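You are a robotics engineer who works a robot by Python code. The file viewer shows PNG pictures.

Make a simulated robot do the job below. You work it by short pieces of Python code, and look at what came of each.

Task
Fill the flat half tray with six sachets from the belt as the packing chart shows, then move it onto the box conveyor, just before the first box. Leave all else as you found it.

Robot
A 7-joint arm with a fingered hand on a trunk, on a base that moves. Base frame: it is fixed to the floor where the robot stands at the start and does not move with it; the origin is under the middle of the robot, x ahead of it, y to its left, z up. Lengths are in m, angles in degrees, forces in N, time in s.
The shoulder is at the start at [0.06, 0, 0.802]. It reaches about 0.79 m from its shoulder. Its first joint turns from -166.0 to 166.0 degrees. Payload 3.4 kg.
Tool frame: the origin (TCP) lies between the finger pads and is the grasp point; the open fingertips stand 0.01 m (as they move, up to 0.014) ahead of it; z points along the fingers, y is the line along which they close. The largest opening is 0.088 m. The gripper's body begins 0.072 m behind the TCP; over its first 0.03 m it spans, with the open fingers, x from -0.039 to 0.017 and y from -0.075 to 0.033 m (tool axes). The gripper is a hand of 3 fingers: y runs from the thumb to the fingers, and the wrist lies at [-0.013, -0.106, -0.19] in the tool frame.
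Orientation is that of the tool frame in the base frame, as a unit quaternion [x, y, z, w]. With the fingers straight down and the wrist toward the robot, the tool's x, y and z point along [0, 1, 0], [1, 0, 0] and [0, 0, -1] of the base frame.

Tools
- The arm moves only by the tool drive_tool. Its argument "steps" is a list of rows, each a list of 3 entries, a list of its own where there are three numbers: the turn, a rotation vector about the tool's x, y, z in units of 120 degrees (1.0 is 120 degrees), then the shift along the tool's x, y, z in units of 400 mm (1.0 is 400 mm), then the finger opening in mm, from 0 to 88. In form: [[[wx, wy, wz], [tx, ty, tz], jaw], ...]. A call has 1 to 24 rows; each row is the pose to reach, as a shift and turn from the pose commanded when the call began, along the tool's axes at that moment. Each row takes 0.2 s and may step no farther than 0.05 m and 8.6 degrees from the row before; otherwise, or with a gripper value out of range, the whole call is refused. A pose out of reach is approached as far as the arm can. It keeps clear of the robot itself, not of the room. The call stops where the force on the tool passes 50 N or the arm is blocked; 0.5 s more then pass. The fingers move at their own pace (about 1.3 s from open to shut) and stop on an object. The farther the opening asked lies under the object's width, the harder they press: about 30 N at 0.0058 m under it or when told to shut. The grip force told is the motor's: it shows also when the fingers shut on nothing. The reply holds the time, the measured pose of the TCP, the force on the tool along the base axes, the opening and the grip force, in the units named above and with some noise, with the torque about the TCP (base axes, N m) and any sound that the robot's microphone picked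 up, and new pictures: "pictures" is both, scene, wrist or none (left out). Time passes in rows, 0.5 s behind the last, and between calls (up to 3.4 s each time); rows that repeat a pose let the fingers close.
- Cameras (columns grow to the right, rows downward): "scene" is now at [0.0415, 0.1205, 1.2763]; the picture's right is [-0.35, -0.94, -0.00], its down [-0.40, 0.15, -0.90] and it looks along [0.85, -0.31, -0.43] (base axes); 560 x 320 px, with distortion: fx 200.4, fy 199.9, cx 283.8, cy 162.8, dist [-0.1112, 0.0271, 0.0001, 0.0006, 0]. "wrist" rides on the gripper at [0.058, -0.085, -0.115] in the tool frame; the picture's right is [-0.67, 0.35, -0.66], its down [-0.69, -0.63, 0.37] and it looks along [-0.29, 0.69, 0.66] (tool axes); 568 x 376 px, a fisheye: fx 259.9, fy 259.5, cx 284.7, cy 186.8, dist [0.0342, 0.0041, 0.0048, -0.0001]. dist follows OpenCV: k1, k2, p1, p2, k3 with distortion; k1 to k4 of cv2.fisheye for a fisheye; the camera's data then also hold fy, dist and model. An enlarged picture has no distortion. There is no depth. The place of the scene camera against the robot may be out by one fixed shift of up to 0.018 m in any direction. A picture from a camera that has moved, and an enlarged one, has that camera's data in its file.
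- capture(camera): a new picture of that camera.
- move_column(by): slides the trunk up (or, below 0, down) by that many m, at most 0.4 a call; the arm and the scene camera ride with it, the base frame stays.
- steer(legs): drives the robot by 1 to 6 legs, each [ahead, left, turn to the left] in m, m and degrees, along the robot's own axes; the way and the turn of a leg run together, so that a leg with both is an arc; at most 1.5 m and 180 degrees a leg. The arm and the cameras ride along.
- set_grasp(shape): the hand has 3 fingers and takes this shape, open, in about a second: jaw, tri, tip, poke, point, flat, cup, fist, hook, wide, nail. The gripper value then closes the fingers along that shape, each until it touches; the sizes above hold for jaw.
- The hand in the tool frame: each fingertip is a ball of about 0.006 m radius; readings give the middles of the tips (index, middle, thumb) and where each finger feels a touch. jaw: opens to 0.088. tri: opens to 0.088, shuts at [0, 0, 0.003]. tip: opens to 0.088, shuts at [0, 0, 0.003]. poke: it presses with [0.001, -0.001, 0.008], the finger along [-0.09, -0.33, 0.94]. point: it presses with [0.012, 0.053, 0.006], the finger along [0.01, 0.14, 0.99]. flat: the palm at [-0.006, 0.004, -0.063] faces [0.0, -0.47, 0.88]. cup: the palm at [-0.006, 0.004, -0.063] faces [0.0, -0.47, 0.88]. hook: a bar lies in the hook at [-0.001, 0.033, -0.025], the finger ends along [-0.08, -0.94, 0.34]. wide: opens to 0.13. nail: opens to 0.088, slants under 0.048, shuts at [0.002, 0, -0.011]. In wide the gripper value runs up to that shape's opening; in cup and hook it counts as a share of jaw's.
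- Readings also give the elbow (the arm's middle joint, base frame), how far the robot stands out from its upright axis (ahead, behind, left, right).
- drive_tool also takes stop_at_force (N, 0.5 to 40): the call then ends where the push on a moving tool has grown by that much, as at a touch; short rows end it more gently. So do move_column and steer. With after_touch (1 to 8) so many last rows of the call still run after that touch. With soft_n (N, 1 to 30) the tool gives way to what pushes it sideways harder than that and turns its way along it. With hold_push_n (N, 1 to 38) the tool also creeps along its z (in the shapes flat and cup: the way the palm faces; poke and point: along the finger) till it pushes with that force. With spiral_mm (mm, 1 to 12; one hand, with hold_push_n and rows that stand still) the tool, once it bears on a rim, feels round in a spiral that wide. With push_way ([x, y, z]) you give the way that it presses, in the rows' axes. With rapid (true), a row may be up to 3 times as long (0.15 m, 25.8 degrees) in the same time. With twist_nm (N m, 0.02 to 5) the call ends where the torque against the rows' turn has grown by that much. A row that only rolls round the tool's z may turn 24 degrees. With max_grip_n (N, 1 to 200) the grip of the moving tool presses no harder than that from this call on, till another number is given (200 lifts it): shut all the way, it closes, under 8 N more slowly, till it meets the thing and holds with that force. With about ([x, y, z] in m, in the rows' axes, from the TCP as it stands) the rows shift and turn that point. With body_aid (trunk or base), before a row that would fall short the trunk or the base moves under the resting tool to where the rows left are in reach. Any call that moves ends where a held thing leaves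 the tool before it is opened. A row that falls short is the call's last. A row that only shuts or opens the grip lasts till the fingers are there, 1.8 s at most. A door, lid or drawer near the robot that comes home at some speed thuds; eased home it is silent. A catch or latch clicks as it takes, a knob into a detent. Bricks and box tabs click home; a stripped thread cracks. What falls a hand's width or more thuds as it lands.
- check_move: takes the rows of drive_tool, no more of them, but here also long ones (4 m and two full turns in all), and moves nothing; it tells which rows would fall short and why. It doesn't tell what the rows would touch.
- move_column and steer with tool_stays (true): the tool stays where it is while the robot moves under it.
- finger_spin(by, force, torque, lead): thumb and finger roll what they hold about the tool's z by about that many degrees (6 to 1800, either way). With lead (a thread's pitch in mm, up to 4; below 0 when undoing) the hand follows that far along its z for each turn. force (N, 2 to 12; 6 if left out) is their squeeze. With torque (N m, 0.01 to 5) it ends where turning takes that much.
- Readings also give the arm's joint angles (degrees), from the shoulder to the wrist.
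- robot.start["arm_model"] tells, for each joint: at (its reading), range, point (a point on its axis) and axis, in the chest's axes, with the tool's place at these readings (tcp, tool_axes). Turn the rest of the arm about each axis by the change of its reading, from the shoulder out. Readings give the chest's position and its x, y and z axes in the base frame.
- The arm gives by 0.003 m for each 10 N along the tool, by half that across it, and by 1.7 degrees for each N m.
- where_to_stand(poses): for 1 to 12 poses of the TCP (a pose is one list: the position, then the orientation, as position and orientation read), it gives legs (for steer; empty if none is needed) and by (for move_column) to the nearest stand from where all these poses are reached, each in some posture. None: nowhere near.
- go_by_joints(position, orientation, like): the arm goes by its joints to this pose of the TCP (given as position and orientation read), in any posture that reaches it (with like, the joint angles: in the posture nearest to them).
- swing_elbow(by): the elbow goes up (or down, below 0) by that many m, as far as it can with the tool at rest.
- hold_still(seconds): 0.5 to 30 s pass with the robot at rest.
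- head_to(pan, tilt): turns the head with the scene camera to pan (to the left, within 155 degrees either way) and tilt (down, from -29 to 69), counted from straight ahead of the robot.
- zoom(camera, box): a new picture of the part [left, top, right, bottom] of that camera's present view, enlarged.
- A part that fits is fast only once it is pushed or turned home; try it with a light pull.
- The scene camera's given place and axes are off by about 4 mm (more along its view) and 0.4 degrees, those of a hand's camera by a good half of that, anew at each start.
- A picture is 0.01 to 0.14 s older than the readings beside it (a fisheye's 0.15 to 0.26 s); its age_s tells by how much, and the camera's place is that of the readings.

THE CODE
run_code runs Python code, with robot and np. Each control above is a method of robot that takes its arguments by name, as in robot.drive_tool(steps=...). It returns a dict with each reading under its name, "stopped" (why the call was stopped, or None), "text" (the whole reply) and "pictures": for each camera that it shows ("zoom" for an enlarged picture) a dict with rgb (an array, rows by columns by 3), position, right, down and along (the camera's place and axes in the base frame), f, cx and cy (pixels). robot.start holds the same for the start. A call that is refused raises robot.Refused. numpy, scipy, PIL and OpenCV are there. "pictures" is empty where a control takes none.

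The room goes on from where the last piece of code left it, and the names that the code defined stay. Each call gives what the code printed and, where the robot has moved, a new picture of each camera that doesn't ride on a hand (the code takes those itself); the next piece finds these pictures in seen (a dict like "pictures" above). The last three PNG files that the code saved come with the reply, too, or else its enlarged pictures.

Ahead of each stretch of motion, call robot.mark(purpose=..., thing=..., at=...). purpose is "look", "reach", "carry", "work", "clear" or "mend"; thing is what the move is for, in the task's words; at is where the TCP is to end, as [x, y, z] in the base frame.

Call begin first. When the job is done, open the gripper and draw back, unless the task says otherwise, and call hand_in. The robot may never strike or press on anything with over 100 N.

Request:
begin()

```text
The code runs in /workdir/runs/start0.
time_s: 0.0
position: [0.2314, -0.2489, 0.9209]
orientation: [0.707, 0.707, -0.001, 0.0]
ft_force: [0.2, -0.1, 0.4]
ft_torque: [-0.02, -0.01, -0.01]
gripper_width: 0.0875
grasp_force: 0.1
shape: jaw
fingertips: [[0.0046, 0.0497, 0.0017], [-0.0079, 0.05, 0.0031], [0.0002, -0.0502, 0.0015]]
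joint angles: [42.9, -17.9, -25.3, 103.0, 26.9, 79.4, -69.8]
elbow: [0.0142, 0.0246, 1.0611]
trunk travel left (down, up): [-0.275, 0.315]
robot x, y, heading: [-0.0022, 0.0, 0.0]
stands out: [0.296, 0.245, 0.241, 0.308]
chest position: [-0.0004, -0.0005, 0.8022]
chest axes: [[1.0, 0.0, 0.0009], [0.0, 1.0, -0.0003], [-0.0009, 0.0003, 1.0]]
head pan, tilt: [-20.2, 25.6]
at 0 s; pictures: scene
```

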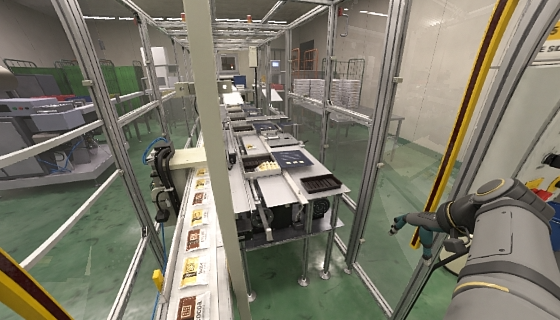

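```python
import numpy as np, cv2, json
from PIL import Image
print({k:(v if k not in('pictures','text') else None) for k,v in robot.start.items()})
p=robot.start['pictures']['scene']
print({k:v for k,v in p.items() if k!='rgb'})
def save(pic,name,s=1):
    im=Image.fromarray(np.asarray(pic['rgb']).astype(np.uint8))
    if s!=1: im=im.resize((int(im.width*s),int(im.height*s)),Image.LANCZOS)
    im.save(name)
save(p,'a.png',2.5)
z=robot.zoom(camera='scene',box=[220,100,360,220])['pictures']['zoom']; print({k:v for k,v in z.items() if k!='rgb'},z['rgb'].shape)
save(z,'b.png')
z2=robot.zoom(camera='scene',box=[130,150,280,320])['pictures']['zoom']
save(z2,'c.png')
```

```text
{'stopped': None, 'text': None, 'time_s': 0.0, 'position': [0.2314, -0.2489, 0.9209], 'orientation': [0.707, 0.707, -0.001, 0.0], 'ft_force': [0.2, -0.1, 0.4], 'ft_torque': [-0.02, -0.01, -0.01], 'gripper_width': 0.0875, 'grasp_force': 0.1, 'shape': 'jaw', 'fingertips': [[0.0046, 0.0497, 0.0017], [-0.0079, 0.05, 0.0031], [0.0002, -0.0502, 0.0015]], 'joint angles': [42.9, -17.9, -25.3, 103.0, 26.9, 79.4, -69.8], 'elbow': [0.0142, 0.0246, 1.0611], 'trunk travel left (down, up)': [-0.275, 0.315], 'robot x, y, heading': [-0.0022, 0.0, 0.0], 'stands out': [0.296, 0.245, 0.241, 0.308], 'chest position': [-0.0004, -0.0005, 0.8022], 'chest axes': [[1.0, 0.0, 0.0009], [0.0, 1.0, -0.0003], [-0.0009, 0.0003, 1.0]], 'head pan, tilt': [-20.2, 25.6], 'pictures': None, 'arm_model': {'at': [42.89, -17.94, -25.27, 103.03, 26.88, 79.37, -69.8], 'range': [[-164.0, 164.0], [-84.0, 118.0], [-147.0, 147.0], [2.0, 147.0], [-164.0, 164.0], [-115.0, 115.0], [-172.0, 172.0]], 'point': [[0.0606, -0.0002, -0.1532], [0.0607, -0.0002, 0.0003], [0.0431, 0.0161, 0.0746], [0.0138, 0.0235, 0.2576], [0.0469, -0.0681, 0.2971], [0.1276,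 -0.263, 0.309], [0.1697, -0.2629, 0.253]], 'axis': [[-0.0009, 0.0003, -1.0], [0.6806, 0.7327, -0.0004], [-0.2248, 0.2093, 0.9517], [0.9131, 0.3861, 0.1308], [0.382, -0.9225, 0.0562], [0.7501, 0.345, 0.5642], [0.6011, 0.0002, -0.7992]], 'slides': [False, False, False, False, False, False, False], 'tcp': [0.2333, -0.2502, 0.1191], 'tool_axes': [[0.0002, 1.0, 0.0003], [1.0, -0.0002, -0.0009], [-0.0009, 0.0003, -1.0]]}}
{'position': array([0.0415, 0.1205, 1.2763]), 'right': array([-3.452e-01, -9.385e-01, -1.000e-04]), 'down': array([-0.404 ,  0.1487, -0.9026]), 'along': array([ 0.8471, -0.3116, -0.4305]), 'f': 200.4, 'cx': 283.8, 'cy': 162.8, 'fy': 199.9, 'dist': array([-1.112e-01,  2.710e-02,  1.000e-04,  6.000e-04,  0.000e+00]), 'model': 'radial', 'age_s': 0.025}
{'position': array([0.0415, 0.1205, 1.2763]), 'right': array([-3.452e-01, -9.385e-01, -1.000e-04]), 'down': array([-0.404 ,  0.1487, -0.9026]), 'along': array([ 0.8471, -0.3116, -0.4305]), 'f': 516.4, 'cx': 263.2, 'cy': 166.5, 'age_s': 0.025} (318, 560, 3)
at 0 s; pictures: a.png, b.png, c.png
```

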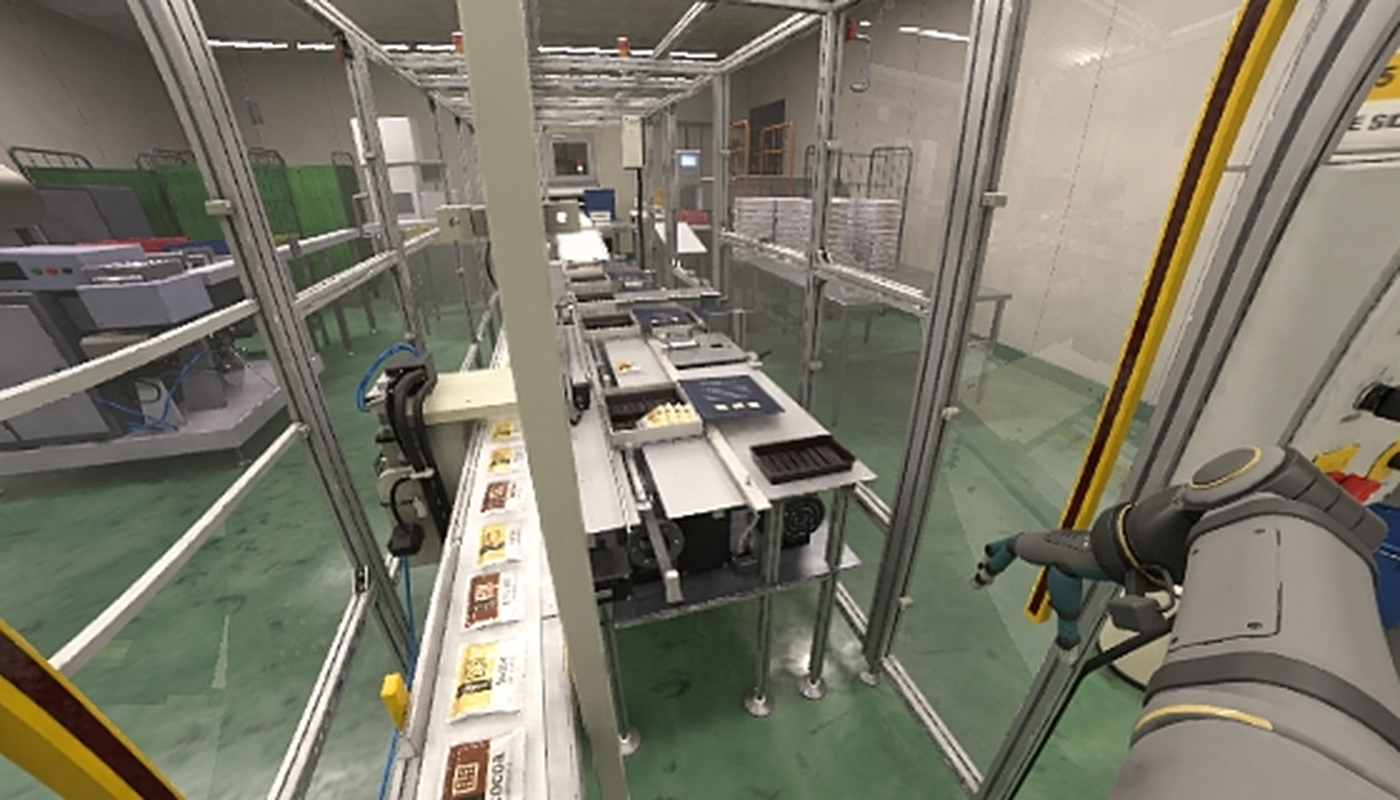

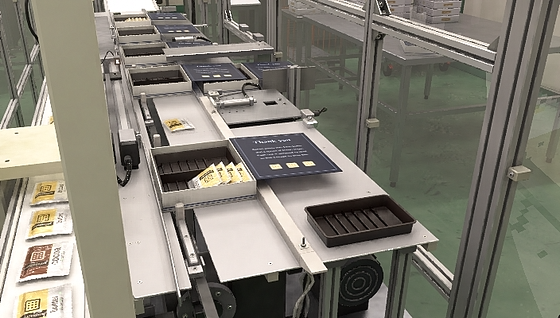

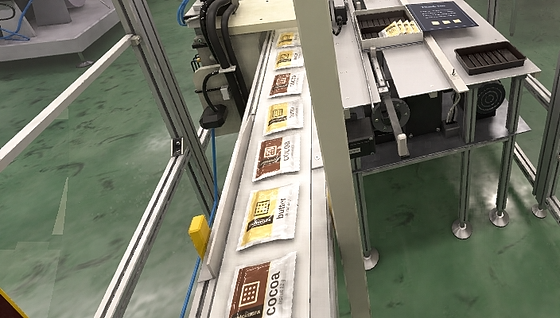

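```python
def zoom(box,name,cam='scene',s=2):
    z=robot.zoom(camera=cam,box=box)['pictures']['zoom']; save(z,name,s); return z
z1=zoom([280,155,355,205],'a.png')
z2=zoom([235,140,320,190],'b.png')
z3=zoom([460,0,560,200],'c.png')
```

```text
at 0 s; pictures: a.png, b.png, c.png
```

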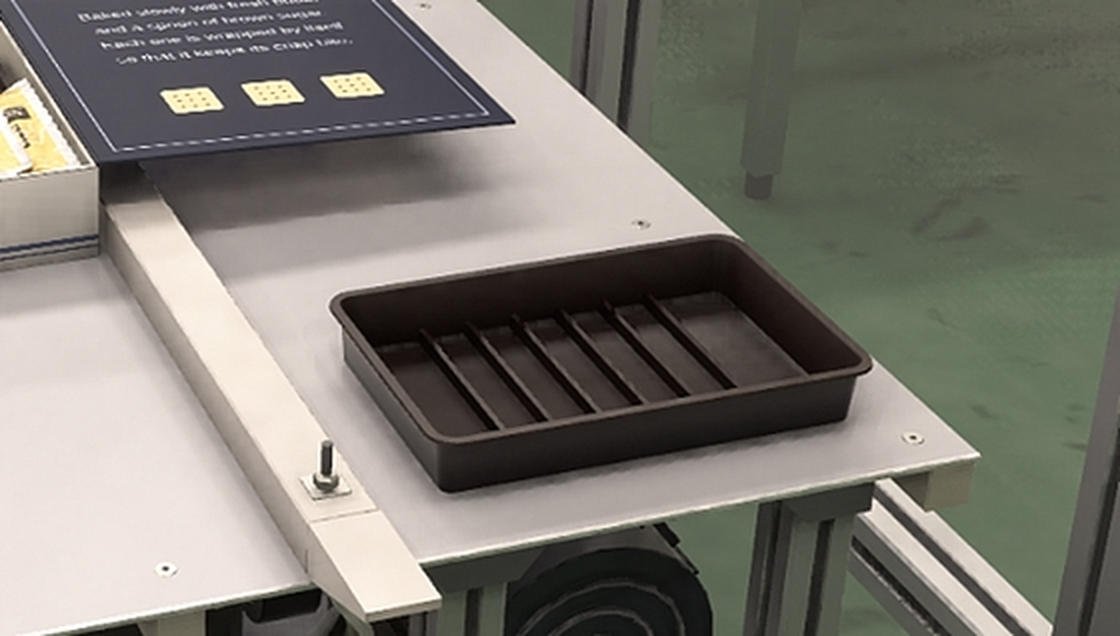

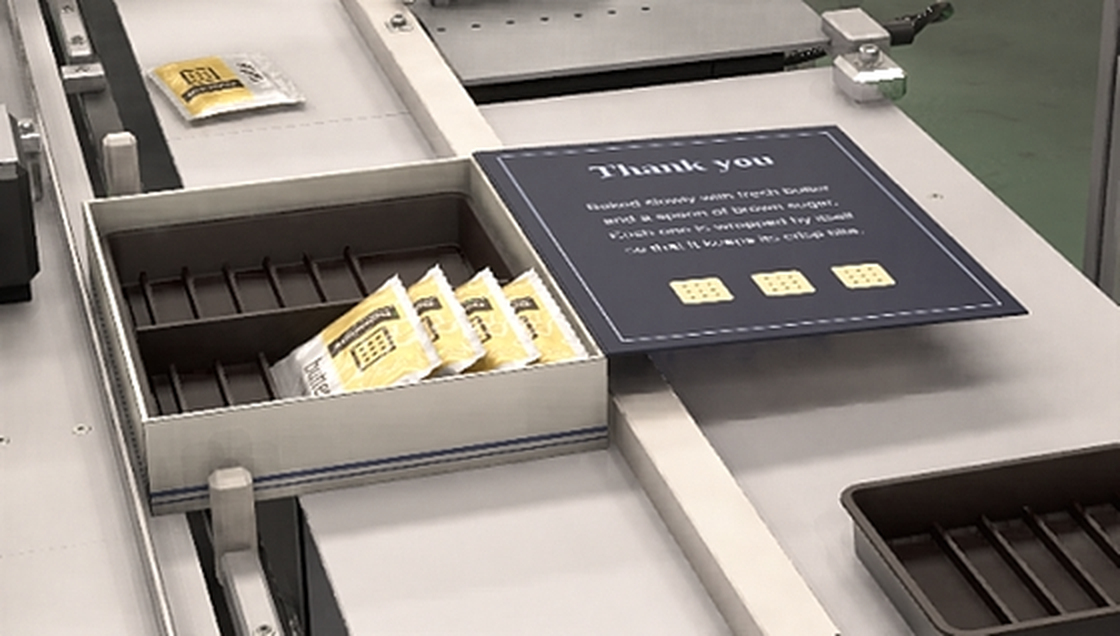

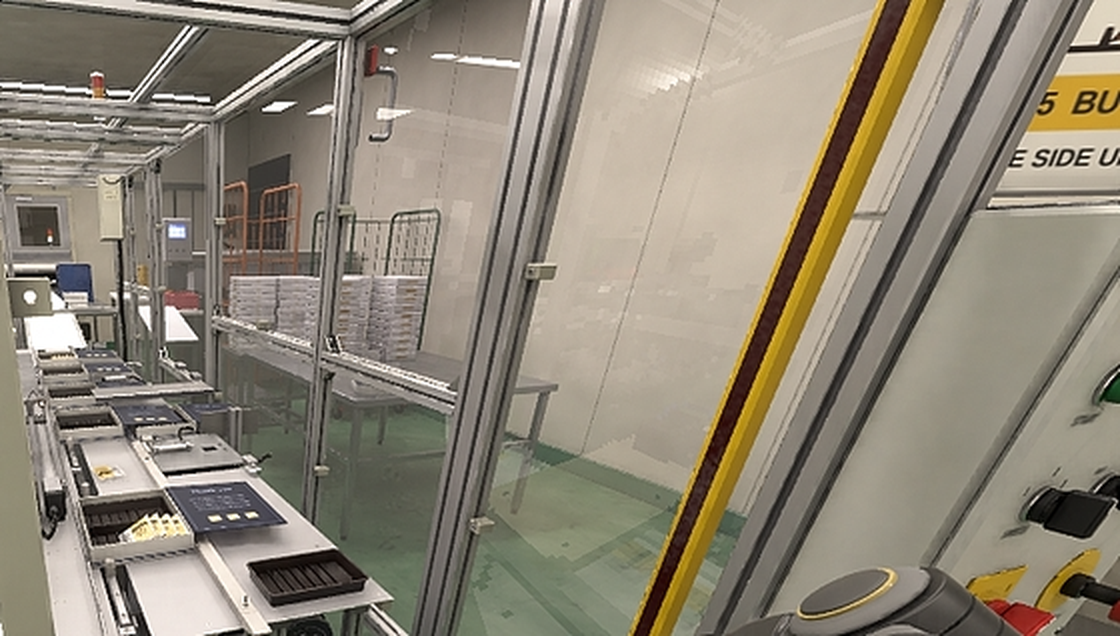

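```python
robot.mark(purpose="look",thing="packing chart",at=robot.start['position'])
r=robot.head_to(pan=-80,tilt=5)
print(r['text'])
S2=r['pictures']['scene'];save(S2,'a.png',2.5)
print({k:v for k,v in S2.items() if k!='rgb'})
```

```text
time_s: 1.7
position: [0.2315, -0.2491, 0.9208]
orientation: [0.707, 0.707, 0.0, 0.001]
ft_force: [0.4, -0.6, -0.2]
ft_torque: [-0.01, 0.0, -0.01]
gripper_width: 0.0875
grasp_force: 0.1
shape: jaw
fingertips: [[0.0046, 0.0497, 0.0017], [-0.0079, 0.05, 0.0031], [0.0002, -0.0502, 0.0015]]
joint angles: [42.9, -17.9, -25.3, 103.1, 26.9, 79.3, -69.8]
elbow: [0.0142, 0.0246, 1.0611]
trunk travel left (down, up): [-0.275, 0.315]
robot x, y, heading: [-0.0022, 0.0, 0.0]
stands out: [0.296, 0.245, 0.237, 0.308]
chest position: [-0.0004, -0.0005, 0.8022]
chest axes: [[1.0, 0.0, 0.0009], [0.0, 1.0, -0.0002], [-0.0009, 0.0002, 1.0]]
head pan, tilt: [-80.0, 5.0]
{'position': array([-0.042 ,  0.0489,  1.3161]), 'right': array([-9.849e-01, -1.731e-01, -8.000e-04]), 'down': array([-0.0143,  0.0864, -0.9962]), 'along': array([ 0.1725, -0.9811, -0.0876]), 'f': 200.4, 'cx': 283.8, 'cy': 162.8, 'fy': 199.9, 'dist': array([-1.112e-01,  2.710e-02,  1.000e-04,  6.000e-04,  0.000e+00]), 'model': 'radial', 'age_s': 0.028}
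at 2 s; pictures: scene, a.png
```

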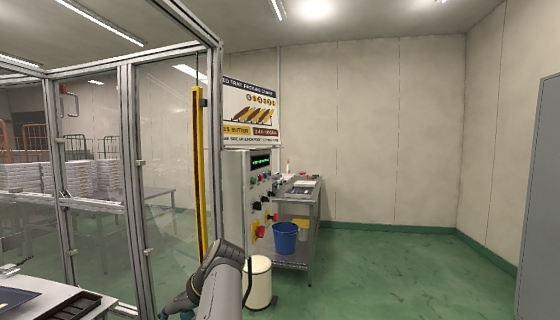

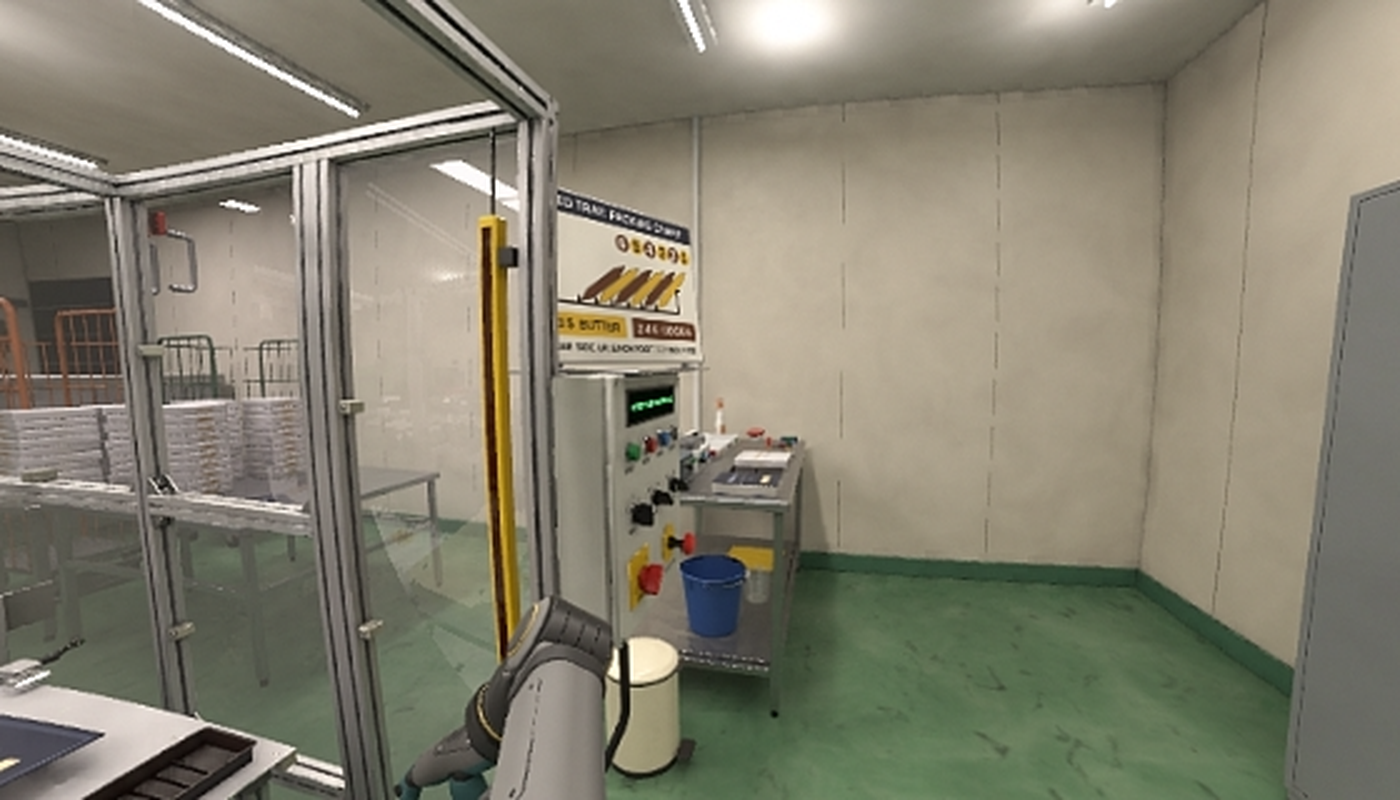

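```python
z1=zoom([205,70,300,150],'a.png',s=2.5)
z2=zoom([225,140,305,250],'b.png')
z3=zoom([0,240,160,320],'c.png')
```

```text
at 2 s; pictures: a.png, b.png, c.png
```

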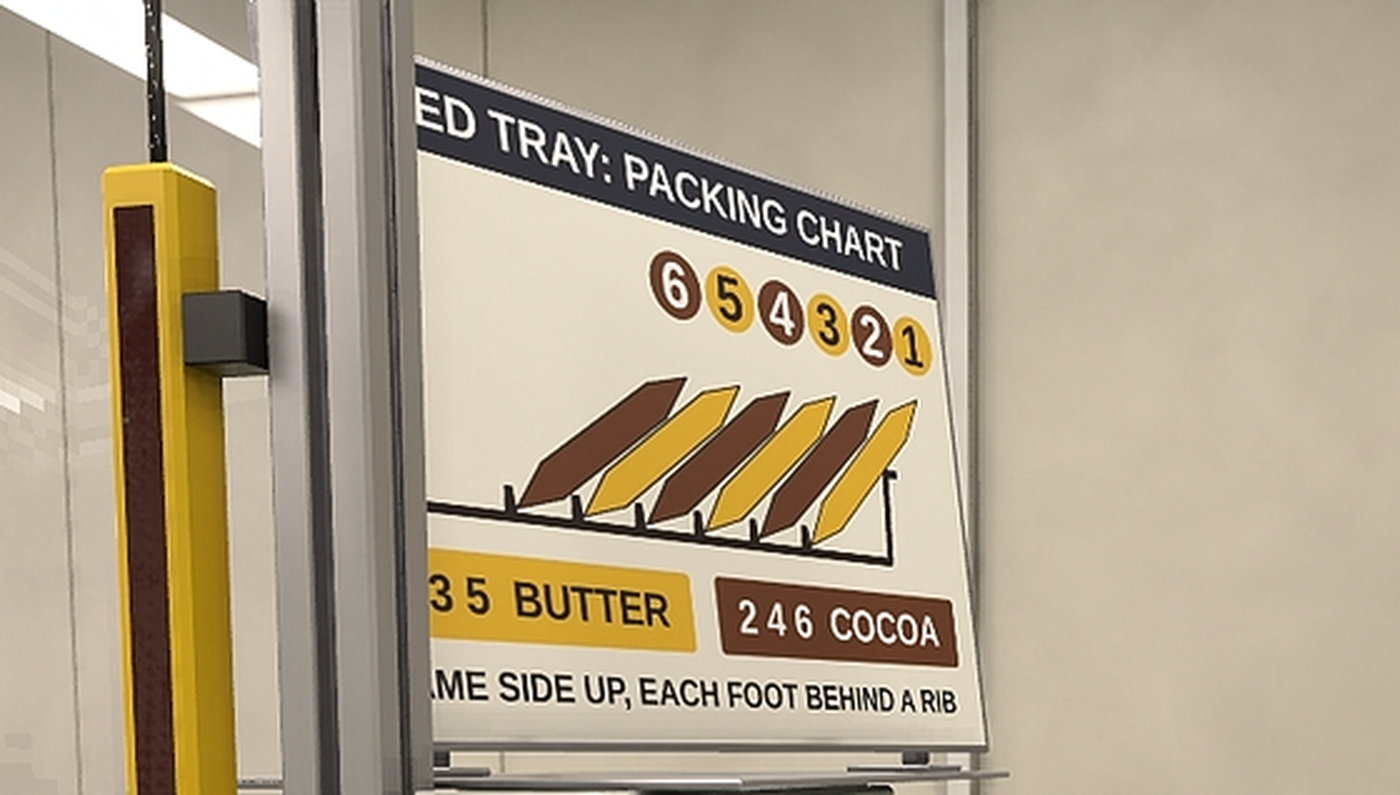

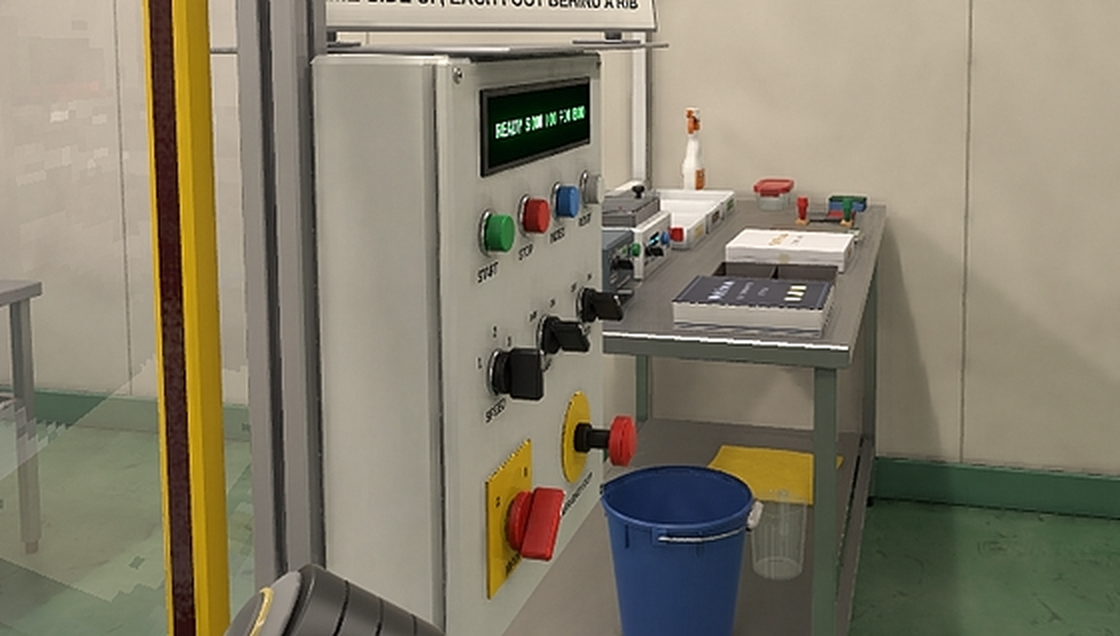

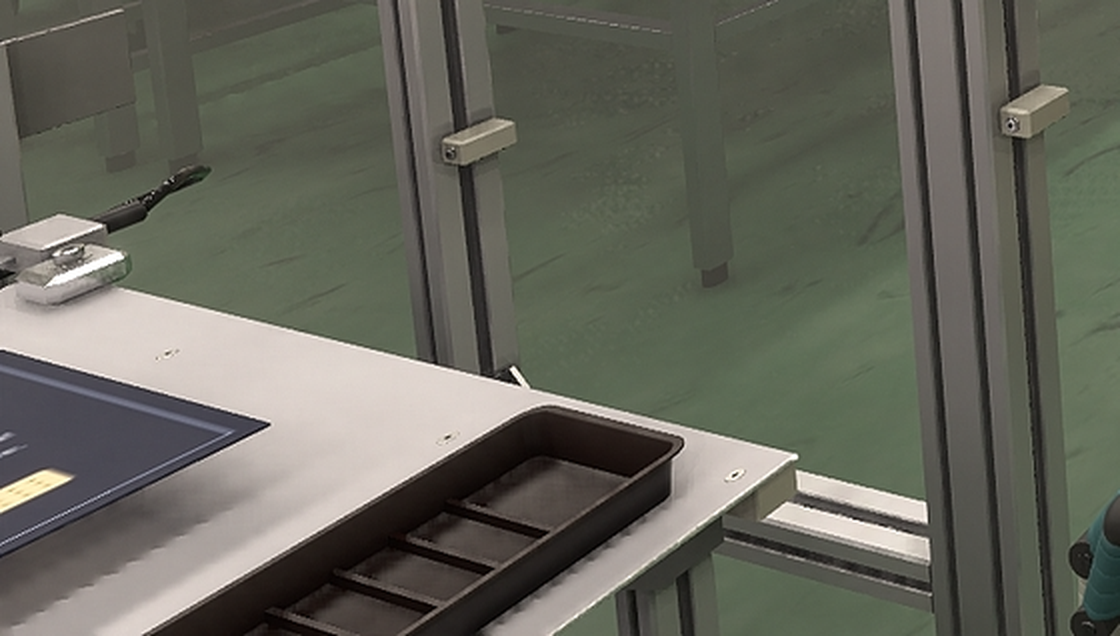

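```python
Z_tray_pan80=z3
W0=robot.capture(camera='wrist')['pictures']['wrist']; save(W0,'a.png',2)
print({k:v for k,v in W0.items() if k!='rgb'})
W0z=zoom([150,50,420,230],'b.png',cam='wrist')
S0=robot.start['pictures']['scene']
robot.mark(purpose="look",thing="sachets on the belt",at=robot.start['position'])
r=robot.head_to(pan=0,tilt=45)
S3=r['pictures']['scene'];save(S3,'c.png',2.5)
print({k:v for k,v in S3.items() if k!='rgb'})
```

```text
{'position': array([ 0.1461, -0.1912,  1.0347]), 'right': array([ 0.3458, -0.6708,  0.6561]), 'down': array([-0.6294, -0.6845, -0.368 ]), 'along': array([ 0.6959, -0.2857, -0.6588]), 'f': 259.9, 'cx': 284.7, 'cy': 186.8, 'fy': 259.5, 'dist': array([ 0.0342,  0.0041,  0.0048, -0.0001]), 'model': 'fisheye', 'age_s': 0.218}
{'position': array([0.0339, 0.1583, 1.2414]), 'right': array([-2.e-04, -1.e+00,  3.e-04]), 'down': array([-7.054e-01, -1.000e-04, -7.088e-01]), 'along': array([ 7.088e-01, -3.000e-04, -7.054e-01]), 'f': 200.4, 'cx': 283.8, 'cy': 162.8, 'fy': 199.9, 'dist': array([-1.112e-01,  2.710e-02,  1.000e-04,  6.000e-04,  0.000e+00]), 'model': 'radial', 'age_s': 0.028}
at 4 s; pictures: scene, a.png, b.png, c.png
```

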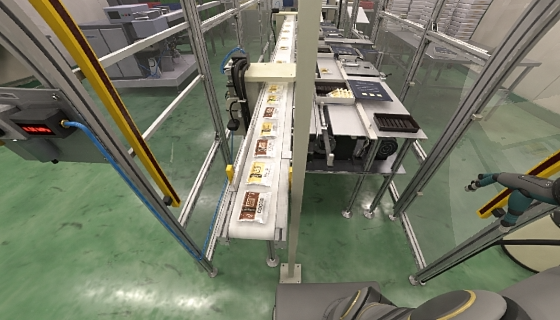

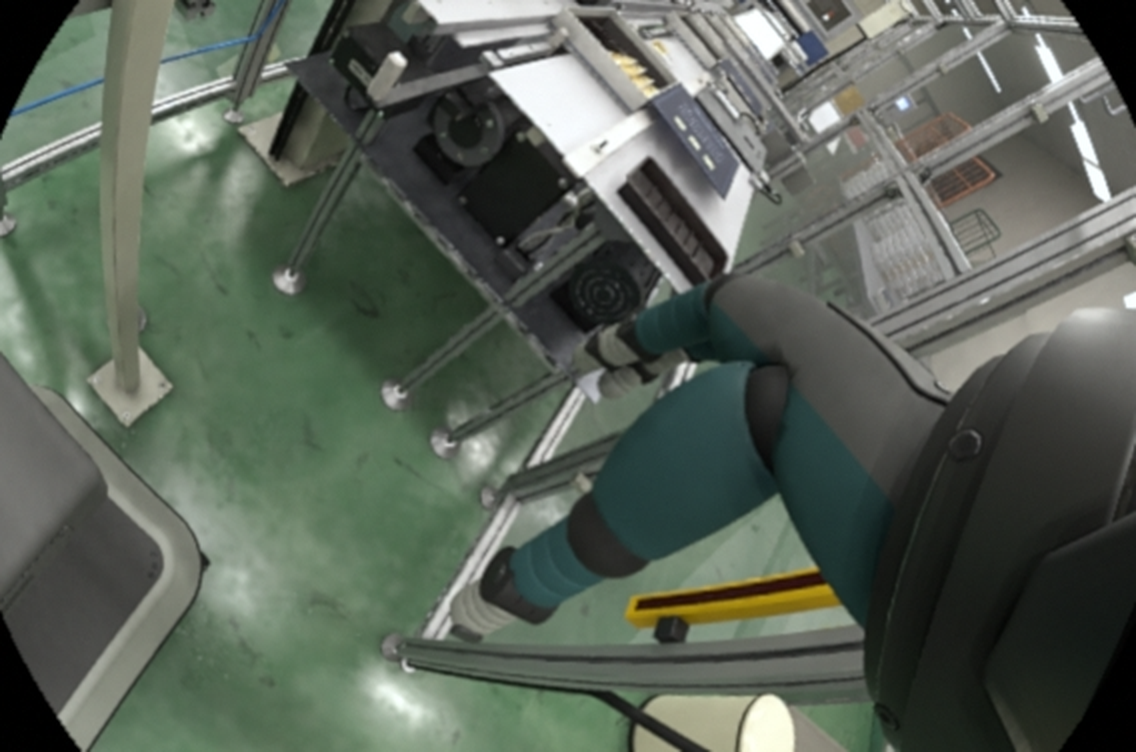

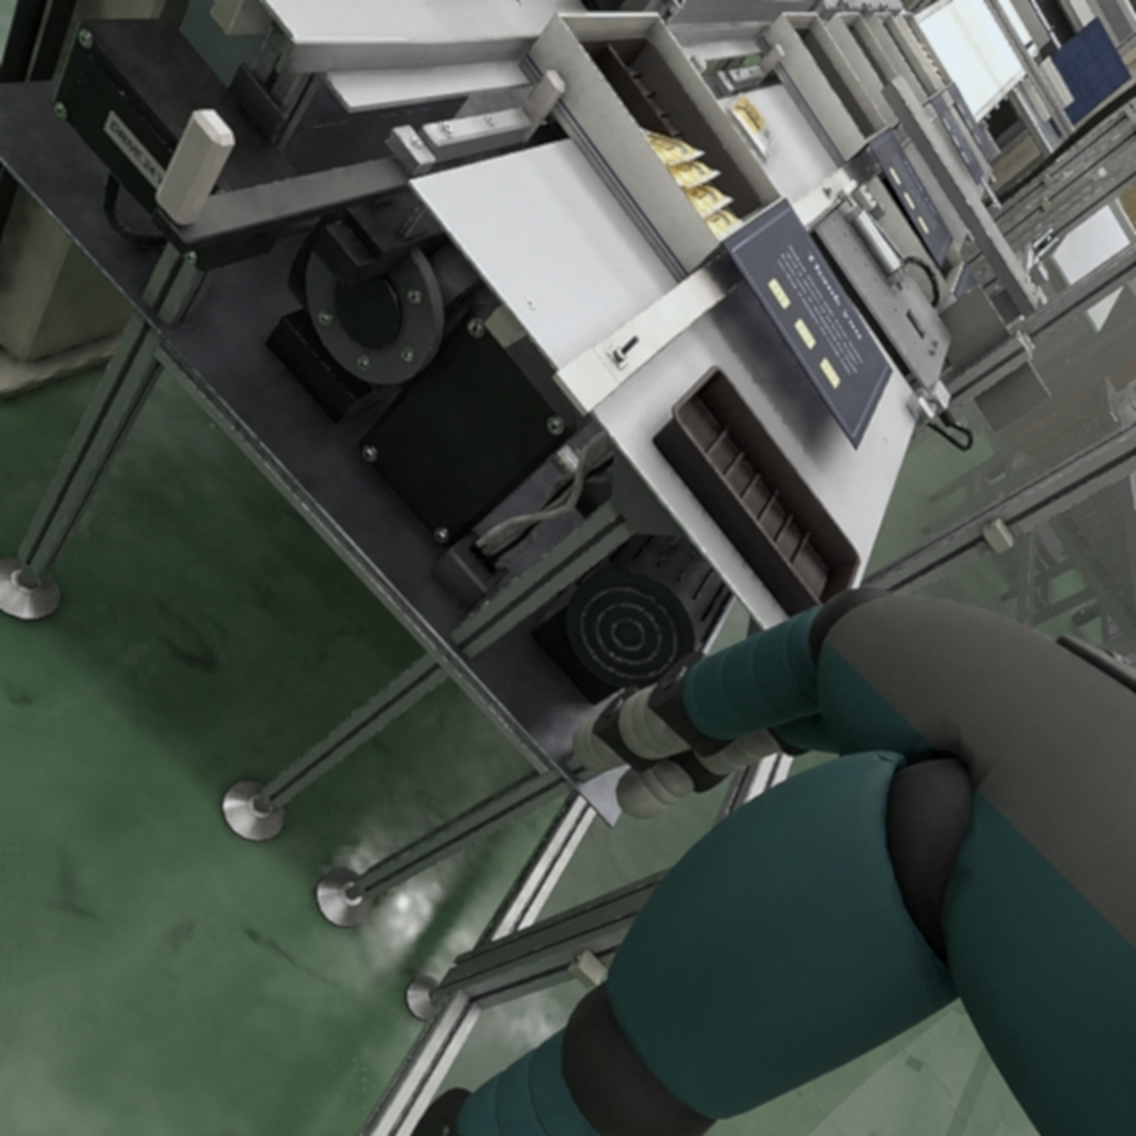

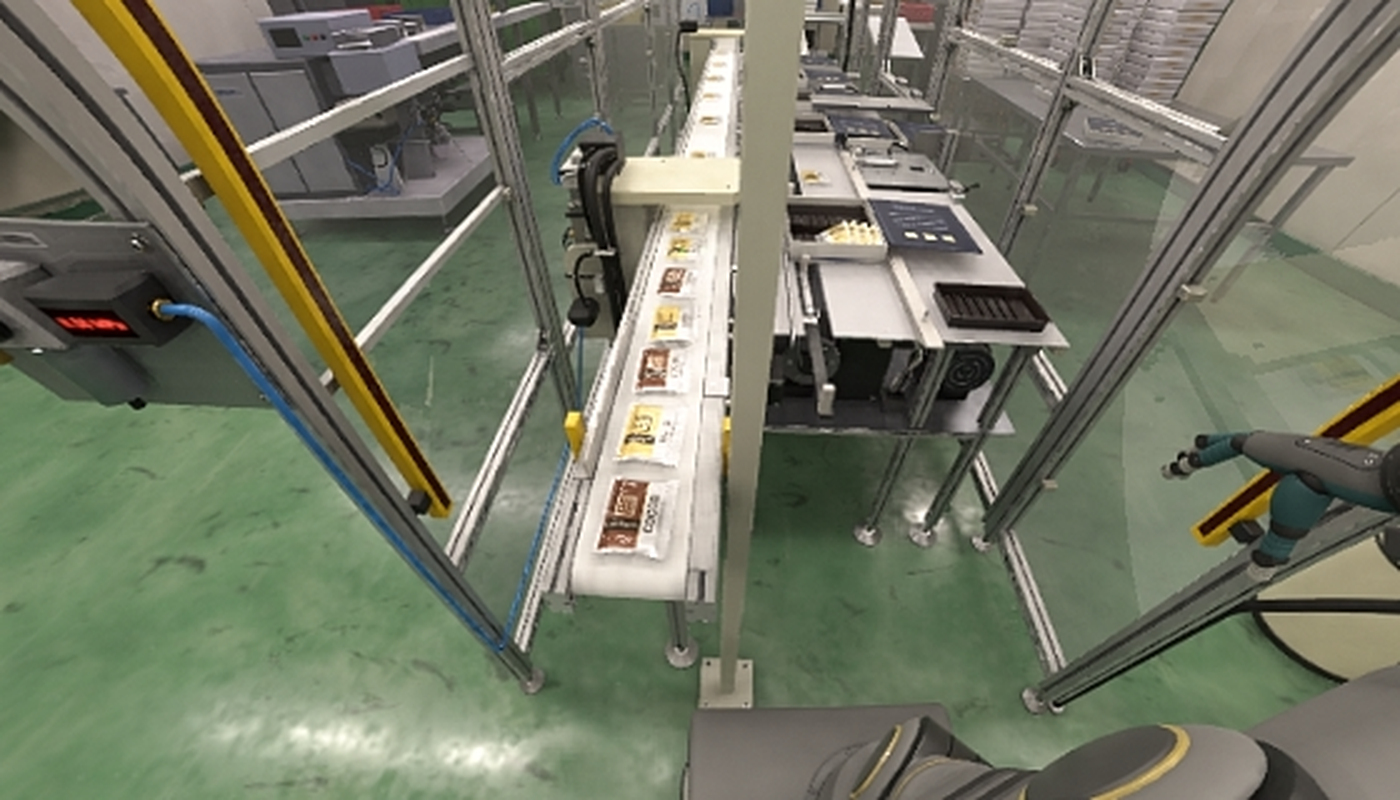

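```python
def ray(pic,u,v):
    f=pic['f']; fy=pic.get('fy',f)
    m=pic.get('model')
    if m is None:
        x=(u-pic['cx'])/f; y=(v-pic['cy'])/fy
        d=np.array([x,y,1.])
    elif m=='radial':
        K=np.array([[f,0,pic['cx']],[0,fy,pic['cy']],[0,0,1.]])
        q=cv2.undistortPointsIter(np.array([[[u,v]]],float),K,np.array(pic['dist'],float),None,None,(3,100,1e-10))[0,0]
        d=np.array([q[0],q[1],1.])
    else:
        x=(u-pic['cx'])/f; y=(v-pic['cy'])/fy
        td=np.hypot(x,y); k=pic['dist']; t=td
        for _ in range(30):
            t-= (t*(1+k[0]*t**2+k[1]*t**4+k[2]*t**6+k[3]*t**8)-td)/(1+3*k[0]*t**2+5*k[1]*t**4+7*k[2]*t**6+9*k[3]*t**8)
        d=np.array([np.sin(t)*x/max(td,1e-9),np.sin(t)*y/max(td,1e-9),np.cos(t)])
    Rm=np.array([pic['right'],pic['down'],pic['along']]).T
    d=Rm@d
    return np.array(pic['position'],float),d/np.linalg.norm(d)
def proj(pic,P):
    Rm=np.array([pic['right'],pic['down'],pic['along']])
    c=Rm@(np.array(P,float)-pic['position']); f=pic['f']; fy=pic.get('fy',f); m=pic.get('model')
    if m is None: x,y=c[0]/c[2],c[1]/c[2]
    elif m=='radial':
        x,y=c[0]/c[2],c[1]/c[2]; k=pic['dist']; r2=x*x+y*y; s=1+k[0]*r2+k[1]*r2*r2+k[4]*r2**3
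        x,y=x*s+2*k[2]*x*y+k[3]*(r2+2*x*x), y*s+k[2]*(r2+2*y*y)+2*k[3]*x*y
    else:
        r=np.hypot(c[0],c[1]); t=np.arctan2(r,c[2]); k=pic['dist']; td=t*(1+k[0]*t**2+k[1]*t**4+k[2]*t**6+k[3]*t**8)
        x,y=td*c[0]/max(r,1e-9),td*c[1]/max(r,1e-9)
    return np.array([f*x+pic['cx'],fy*y+pic['cy']])
def sray(pic,u,v,s=1): return ray(pic,(u+.5)/s-.5,(v+.5)/s-.5)
def onz(pic,u,v,z,s=1):
    o,d=sray(pic,u,v,s); return o+d*(z-o[2])/d[2]
def tri(*obs):
    A=np.zeros((3,3));b=np.zeros(3);rs=[]
    for ob in obs:
        o,d=sray(*ob); M=np.eye(3)-np.outer(d,d); A+=M;b+=M@o; rs.append((o,M))
    P=np.linalg.solve(A,b)
    return P.round(4),[round(float(np.linalg.norm(M@(P-o))),4) for o,M in rs]
np.set_printoptions(suppress=True,precision=4,linewidth=160)
Zb1=zoom([215,150,305,245],'a.png',s=2.5)
Zb2=zoom([235,75,305,165],'b.png',s=2.5)
Zt=zoom([305,70,435,175],'c.png',s=2.5)
for z in (Zb1,Zb2,Zt,W0z): print({k:v for k,v in z.items() if k!='rgb'},z['rgb'].shape)
print('post foot',[onz(S3,u,v,0.0,2.5) for u,v in [(702,657),(752,660),(700,707),(722,693),(734,693)]])
print('post foot W',[onz(W0,u,v,0.0,2) for u,v in [(90,382),(128,422),(172,385),(138,347),(127,392)]])
print('cage feet',[onz(S3,u,v,0.0,2.5) for u,v in [(532,682),(1040,700),(983,545),(682,655),(868,536),(922,536)]])
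```

```text
{'position': array([0.0339, 0.1583, 1.2414]), 'right': array([-0.0002, -1.    ,  0.0003]), 'down': array([-0.7054, -0.0001, -0.7088]), 'along': array([ 0.7088, -0.0003, -0.7054]), 'f': 649.8, 'cx': 360.1, 'cy': 42.2, 'age_s': 0.028} (318, 560, 3)
{'position': array([0.0339, 0.1583, 1.2414]), 'right': array([-0.0002, -1.    ,  0.0003]), 'down': array([-0.7054, -0.0001, -0.7088]), 'along': array([ 0.7088, -0.0003, -0.7054]), 'f': 687.4, 'cx': 328.9, 'cy': 310.4, 'age_s': 0.028} (318, 560, 3)
{'position': array([0.0339, 0.1583, 1.2414]), 'right': array([-0.0002, -1.    ,  0.0003]), 'down': array([-0.7054, -0.0001, -0.7088]), 'along': array([ 0.7088, -0.0003, -0.7054]), 'f': 559.6, 'cx': 21.2, 'cy': 281.9, 'age_s': 0.028} (318, 560, 3)
{'position': array([ 0.1461, -0.1912,  1.0347]), 'right': array([ 0.3458, -0.6708,  0.6561]), 'down': array([-0.6294, -0.6845, -0.368 ]), 'along': array([ 0.6959, -0.2857, -0.6588]), 'f': 456.2, 'cx': 283.1, 'cy': 386.3, 'age_s': 0.218} (568, 568, 3)
post foot [array([0.4371, 0.1777, 0.    ]), array([0.4297, 0.0589, 0.    ]), array([0.3253, 0.1812, 0.    ]), array([0.3554, 0.1313, 0.    ]), array([0.3554, 0.1039, 0.    ])]
post foot W [array([0.322 , 0.1825, 0.    ]), array([0.3236, 0.0756, 0.    ]), array([0.4357, 0.0687, 0.    ]), array([0.438 , 0.1722, 0.    ]), array([0.3616, 0.1189, 0.    ])]
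cage feet [array([0.3715, 0.5743, 0.    ]), array([ 0.315 , -0.6088,  0.    ]), array([ 0.7271, -0.6169,  0.    ]), array([0.4416, 0.2256, 0.    ]), array([ 0.765 , -0.2889,  0.    ]), array([ 0.7615, -0.446 ,  0.    ])]
at 4 s; pictures: a.png, b.png, c.png
```

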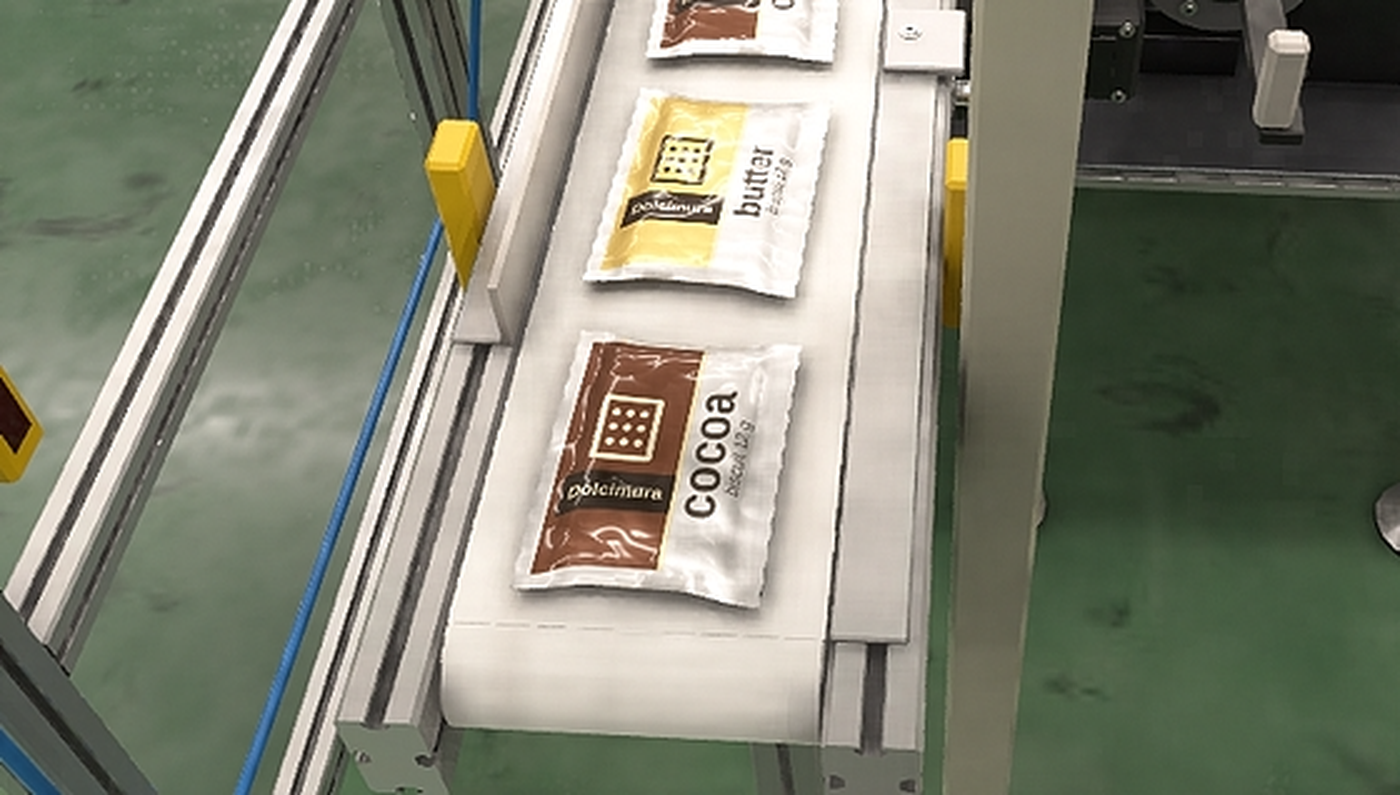

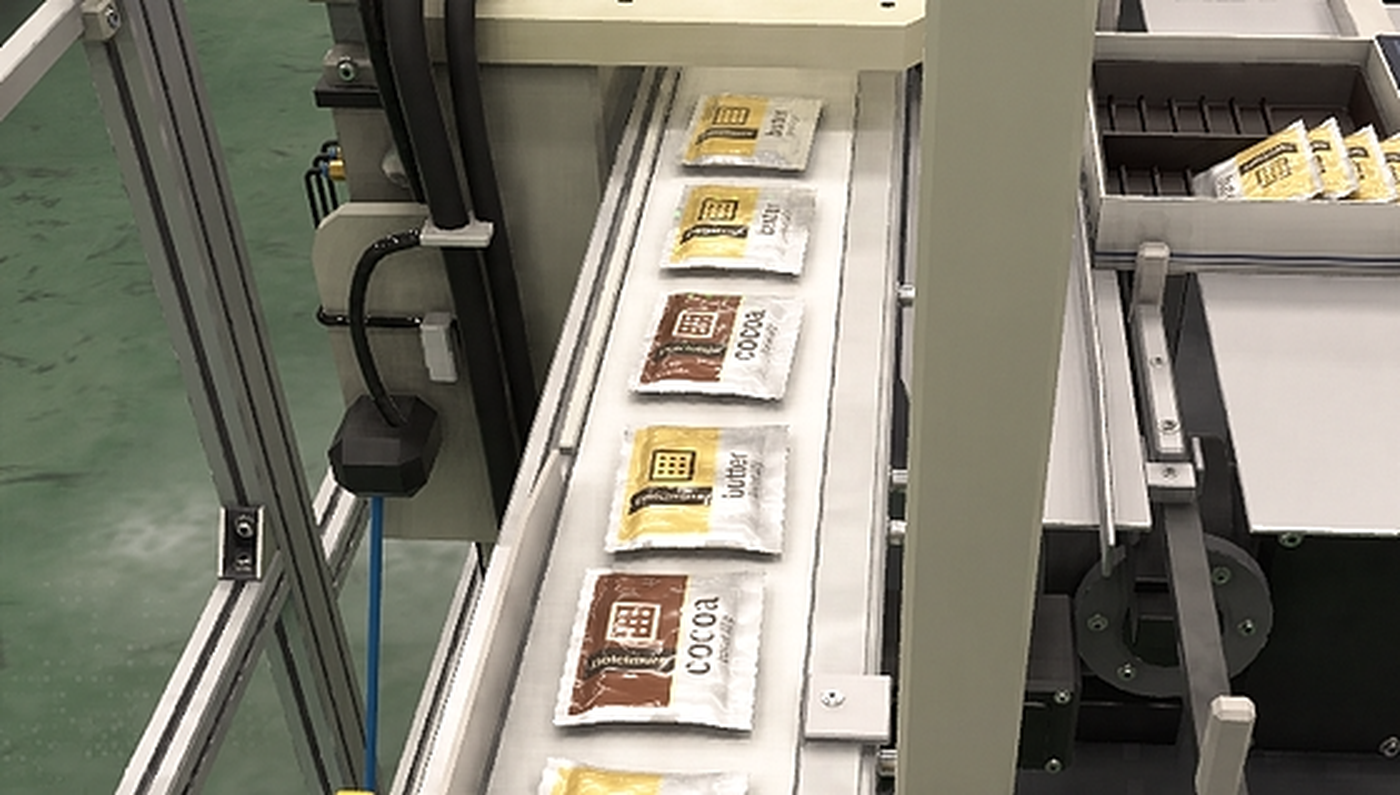

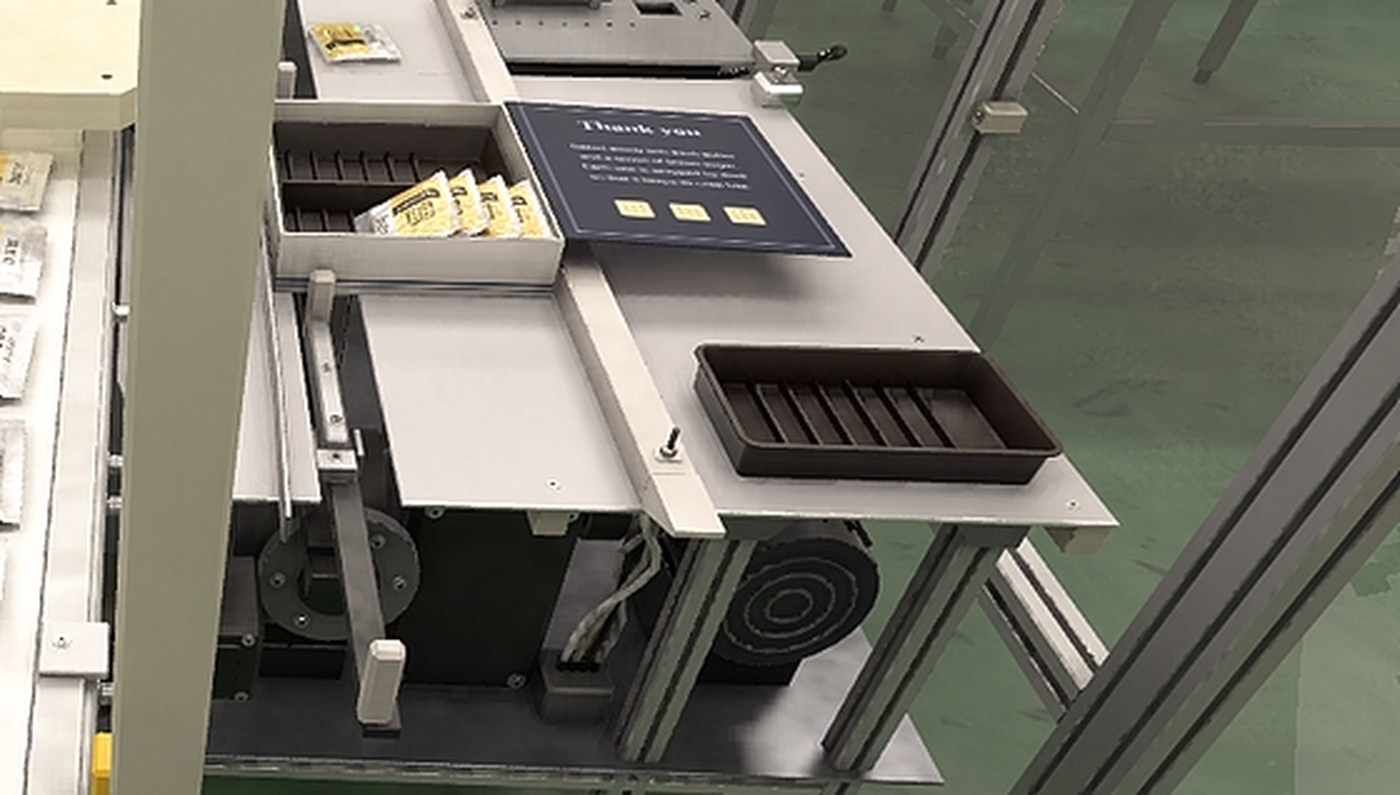

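```python
pts={'plateFL':((401,504),(411,181)),'screw':((553,484),(531,305)),'bolt':((677,429),(636,339)),'lid':((851,255),(857,447)),'boxFRtop':((563,239),(722,243)),
'lug':((385,650),(212,128)),'trayFarL':((700,346),(717,369)),'trayNearL':((745,447),(672,410)),'lug2':((322,274),(552,78)),'lidfarL':((503,101),(783,197))}
for k,(a,b) in pts.items(): print(k,tri((Zt,*a,2.5),(W0z,*b,2)))
# belt, from S0 vs S3 (short baseline) 
Zb0=z2 if False else None
save(S0,'a.png',4)
im=Image.open('a.png').crop((560,600,1120,1280)).resize((1120,1360),Image.LANCZOS); im.save('a.png')
```

```text
plateFL (array([ 0.6976, -0.0458,  0.7509]), [0.003, 0.003])
screw (array([ 0.7146, -0.1384,  0.752 ]), [0.0023, 0.0023])
bolt (array([ 0.7082, -0.1965,  0.7941]), [0.0019, 0.0019])
lid (array([ 0.9158, -0.38  ,  0.7944]), [0.0027, 0.0027])
boxFRtop (array([ 0.9365, -0.1912,  0.7964]), [0.0034, 0.0034])
lug (array([ 0.5475, -0.0071,  0.7718]), [0.0019, 0.0019])
trayFarL (array([ 0.8226, -0.2517,  0.7792]), [0.0013, 0.0013])
trayNearL (array([ 0.712 , -0.242 ,  0.7808]), [0.0033, 0.0033])
lug2 (array([ 0.9243, -0.0266,  0.7748]), [0.0012, 0.0012])
lidfarL (array([ 1.1649, -0.2011,  0.798 ]), [0.002, 0.002])
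at 4 s; pictures: a.png
```

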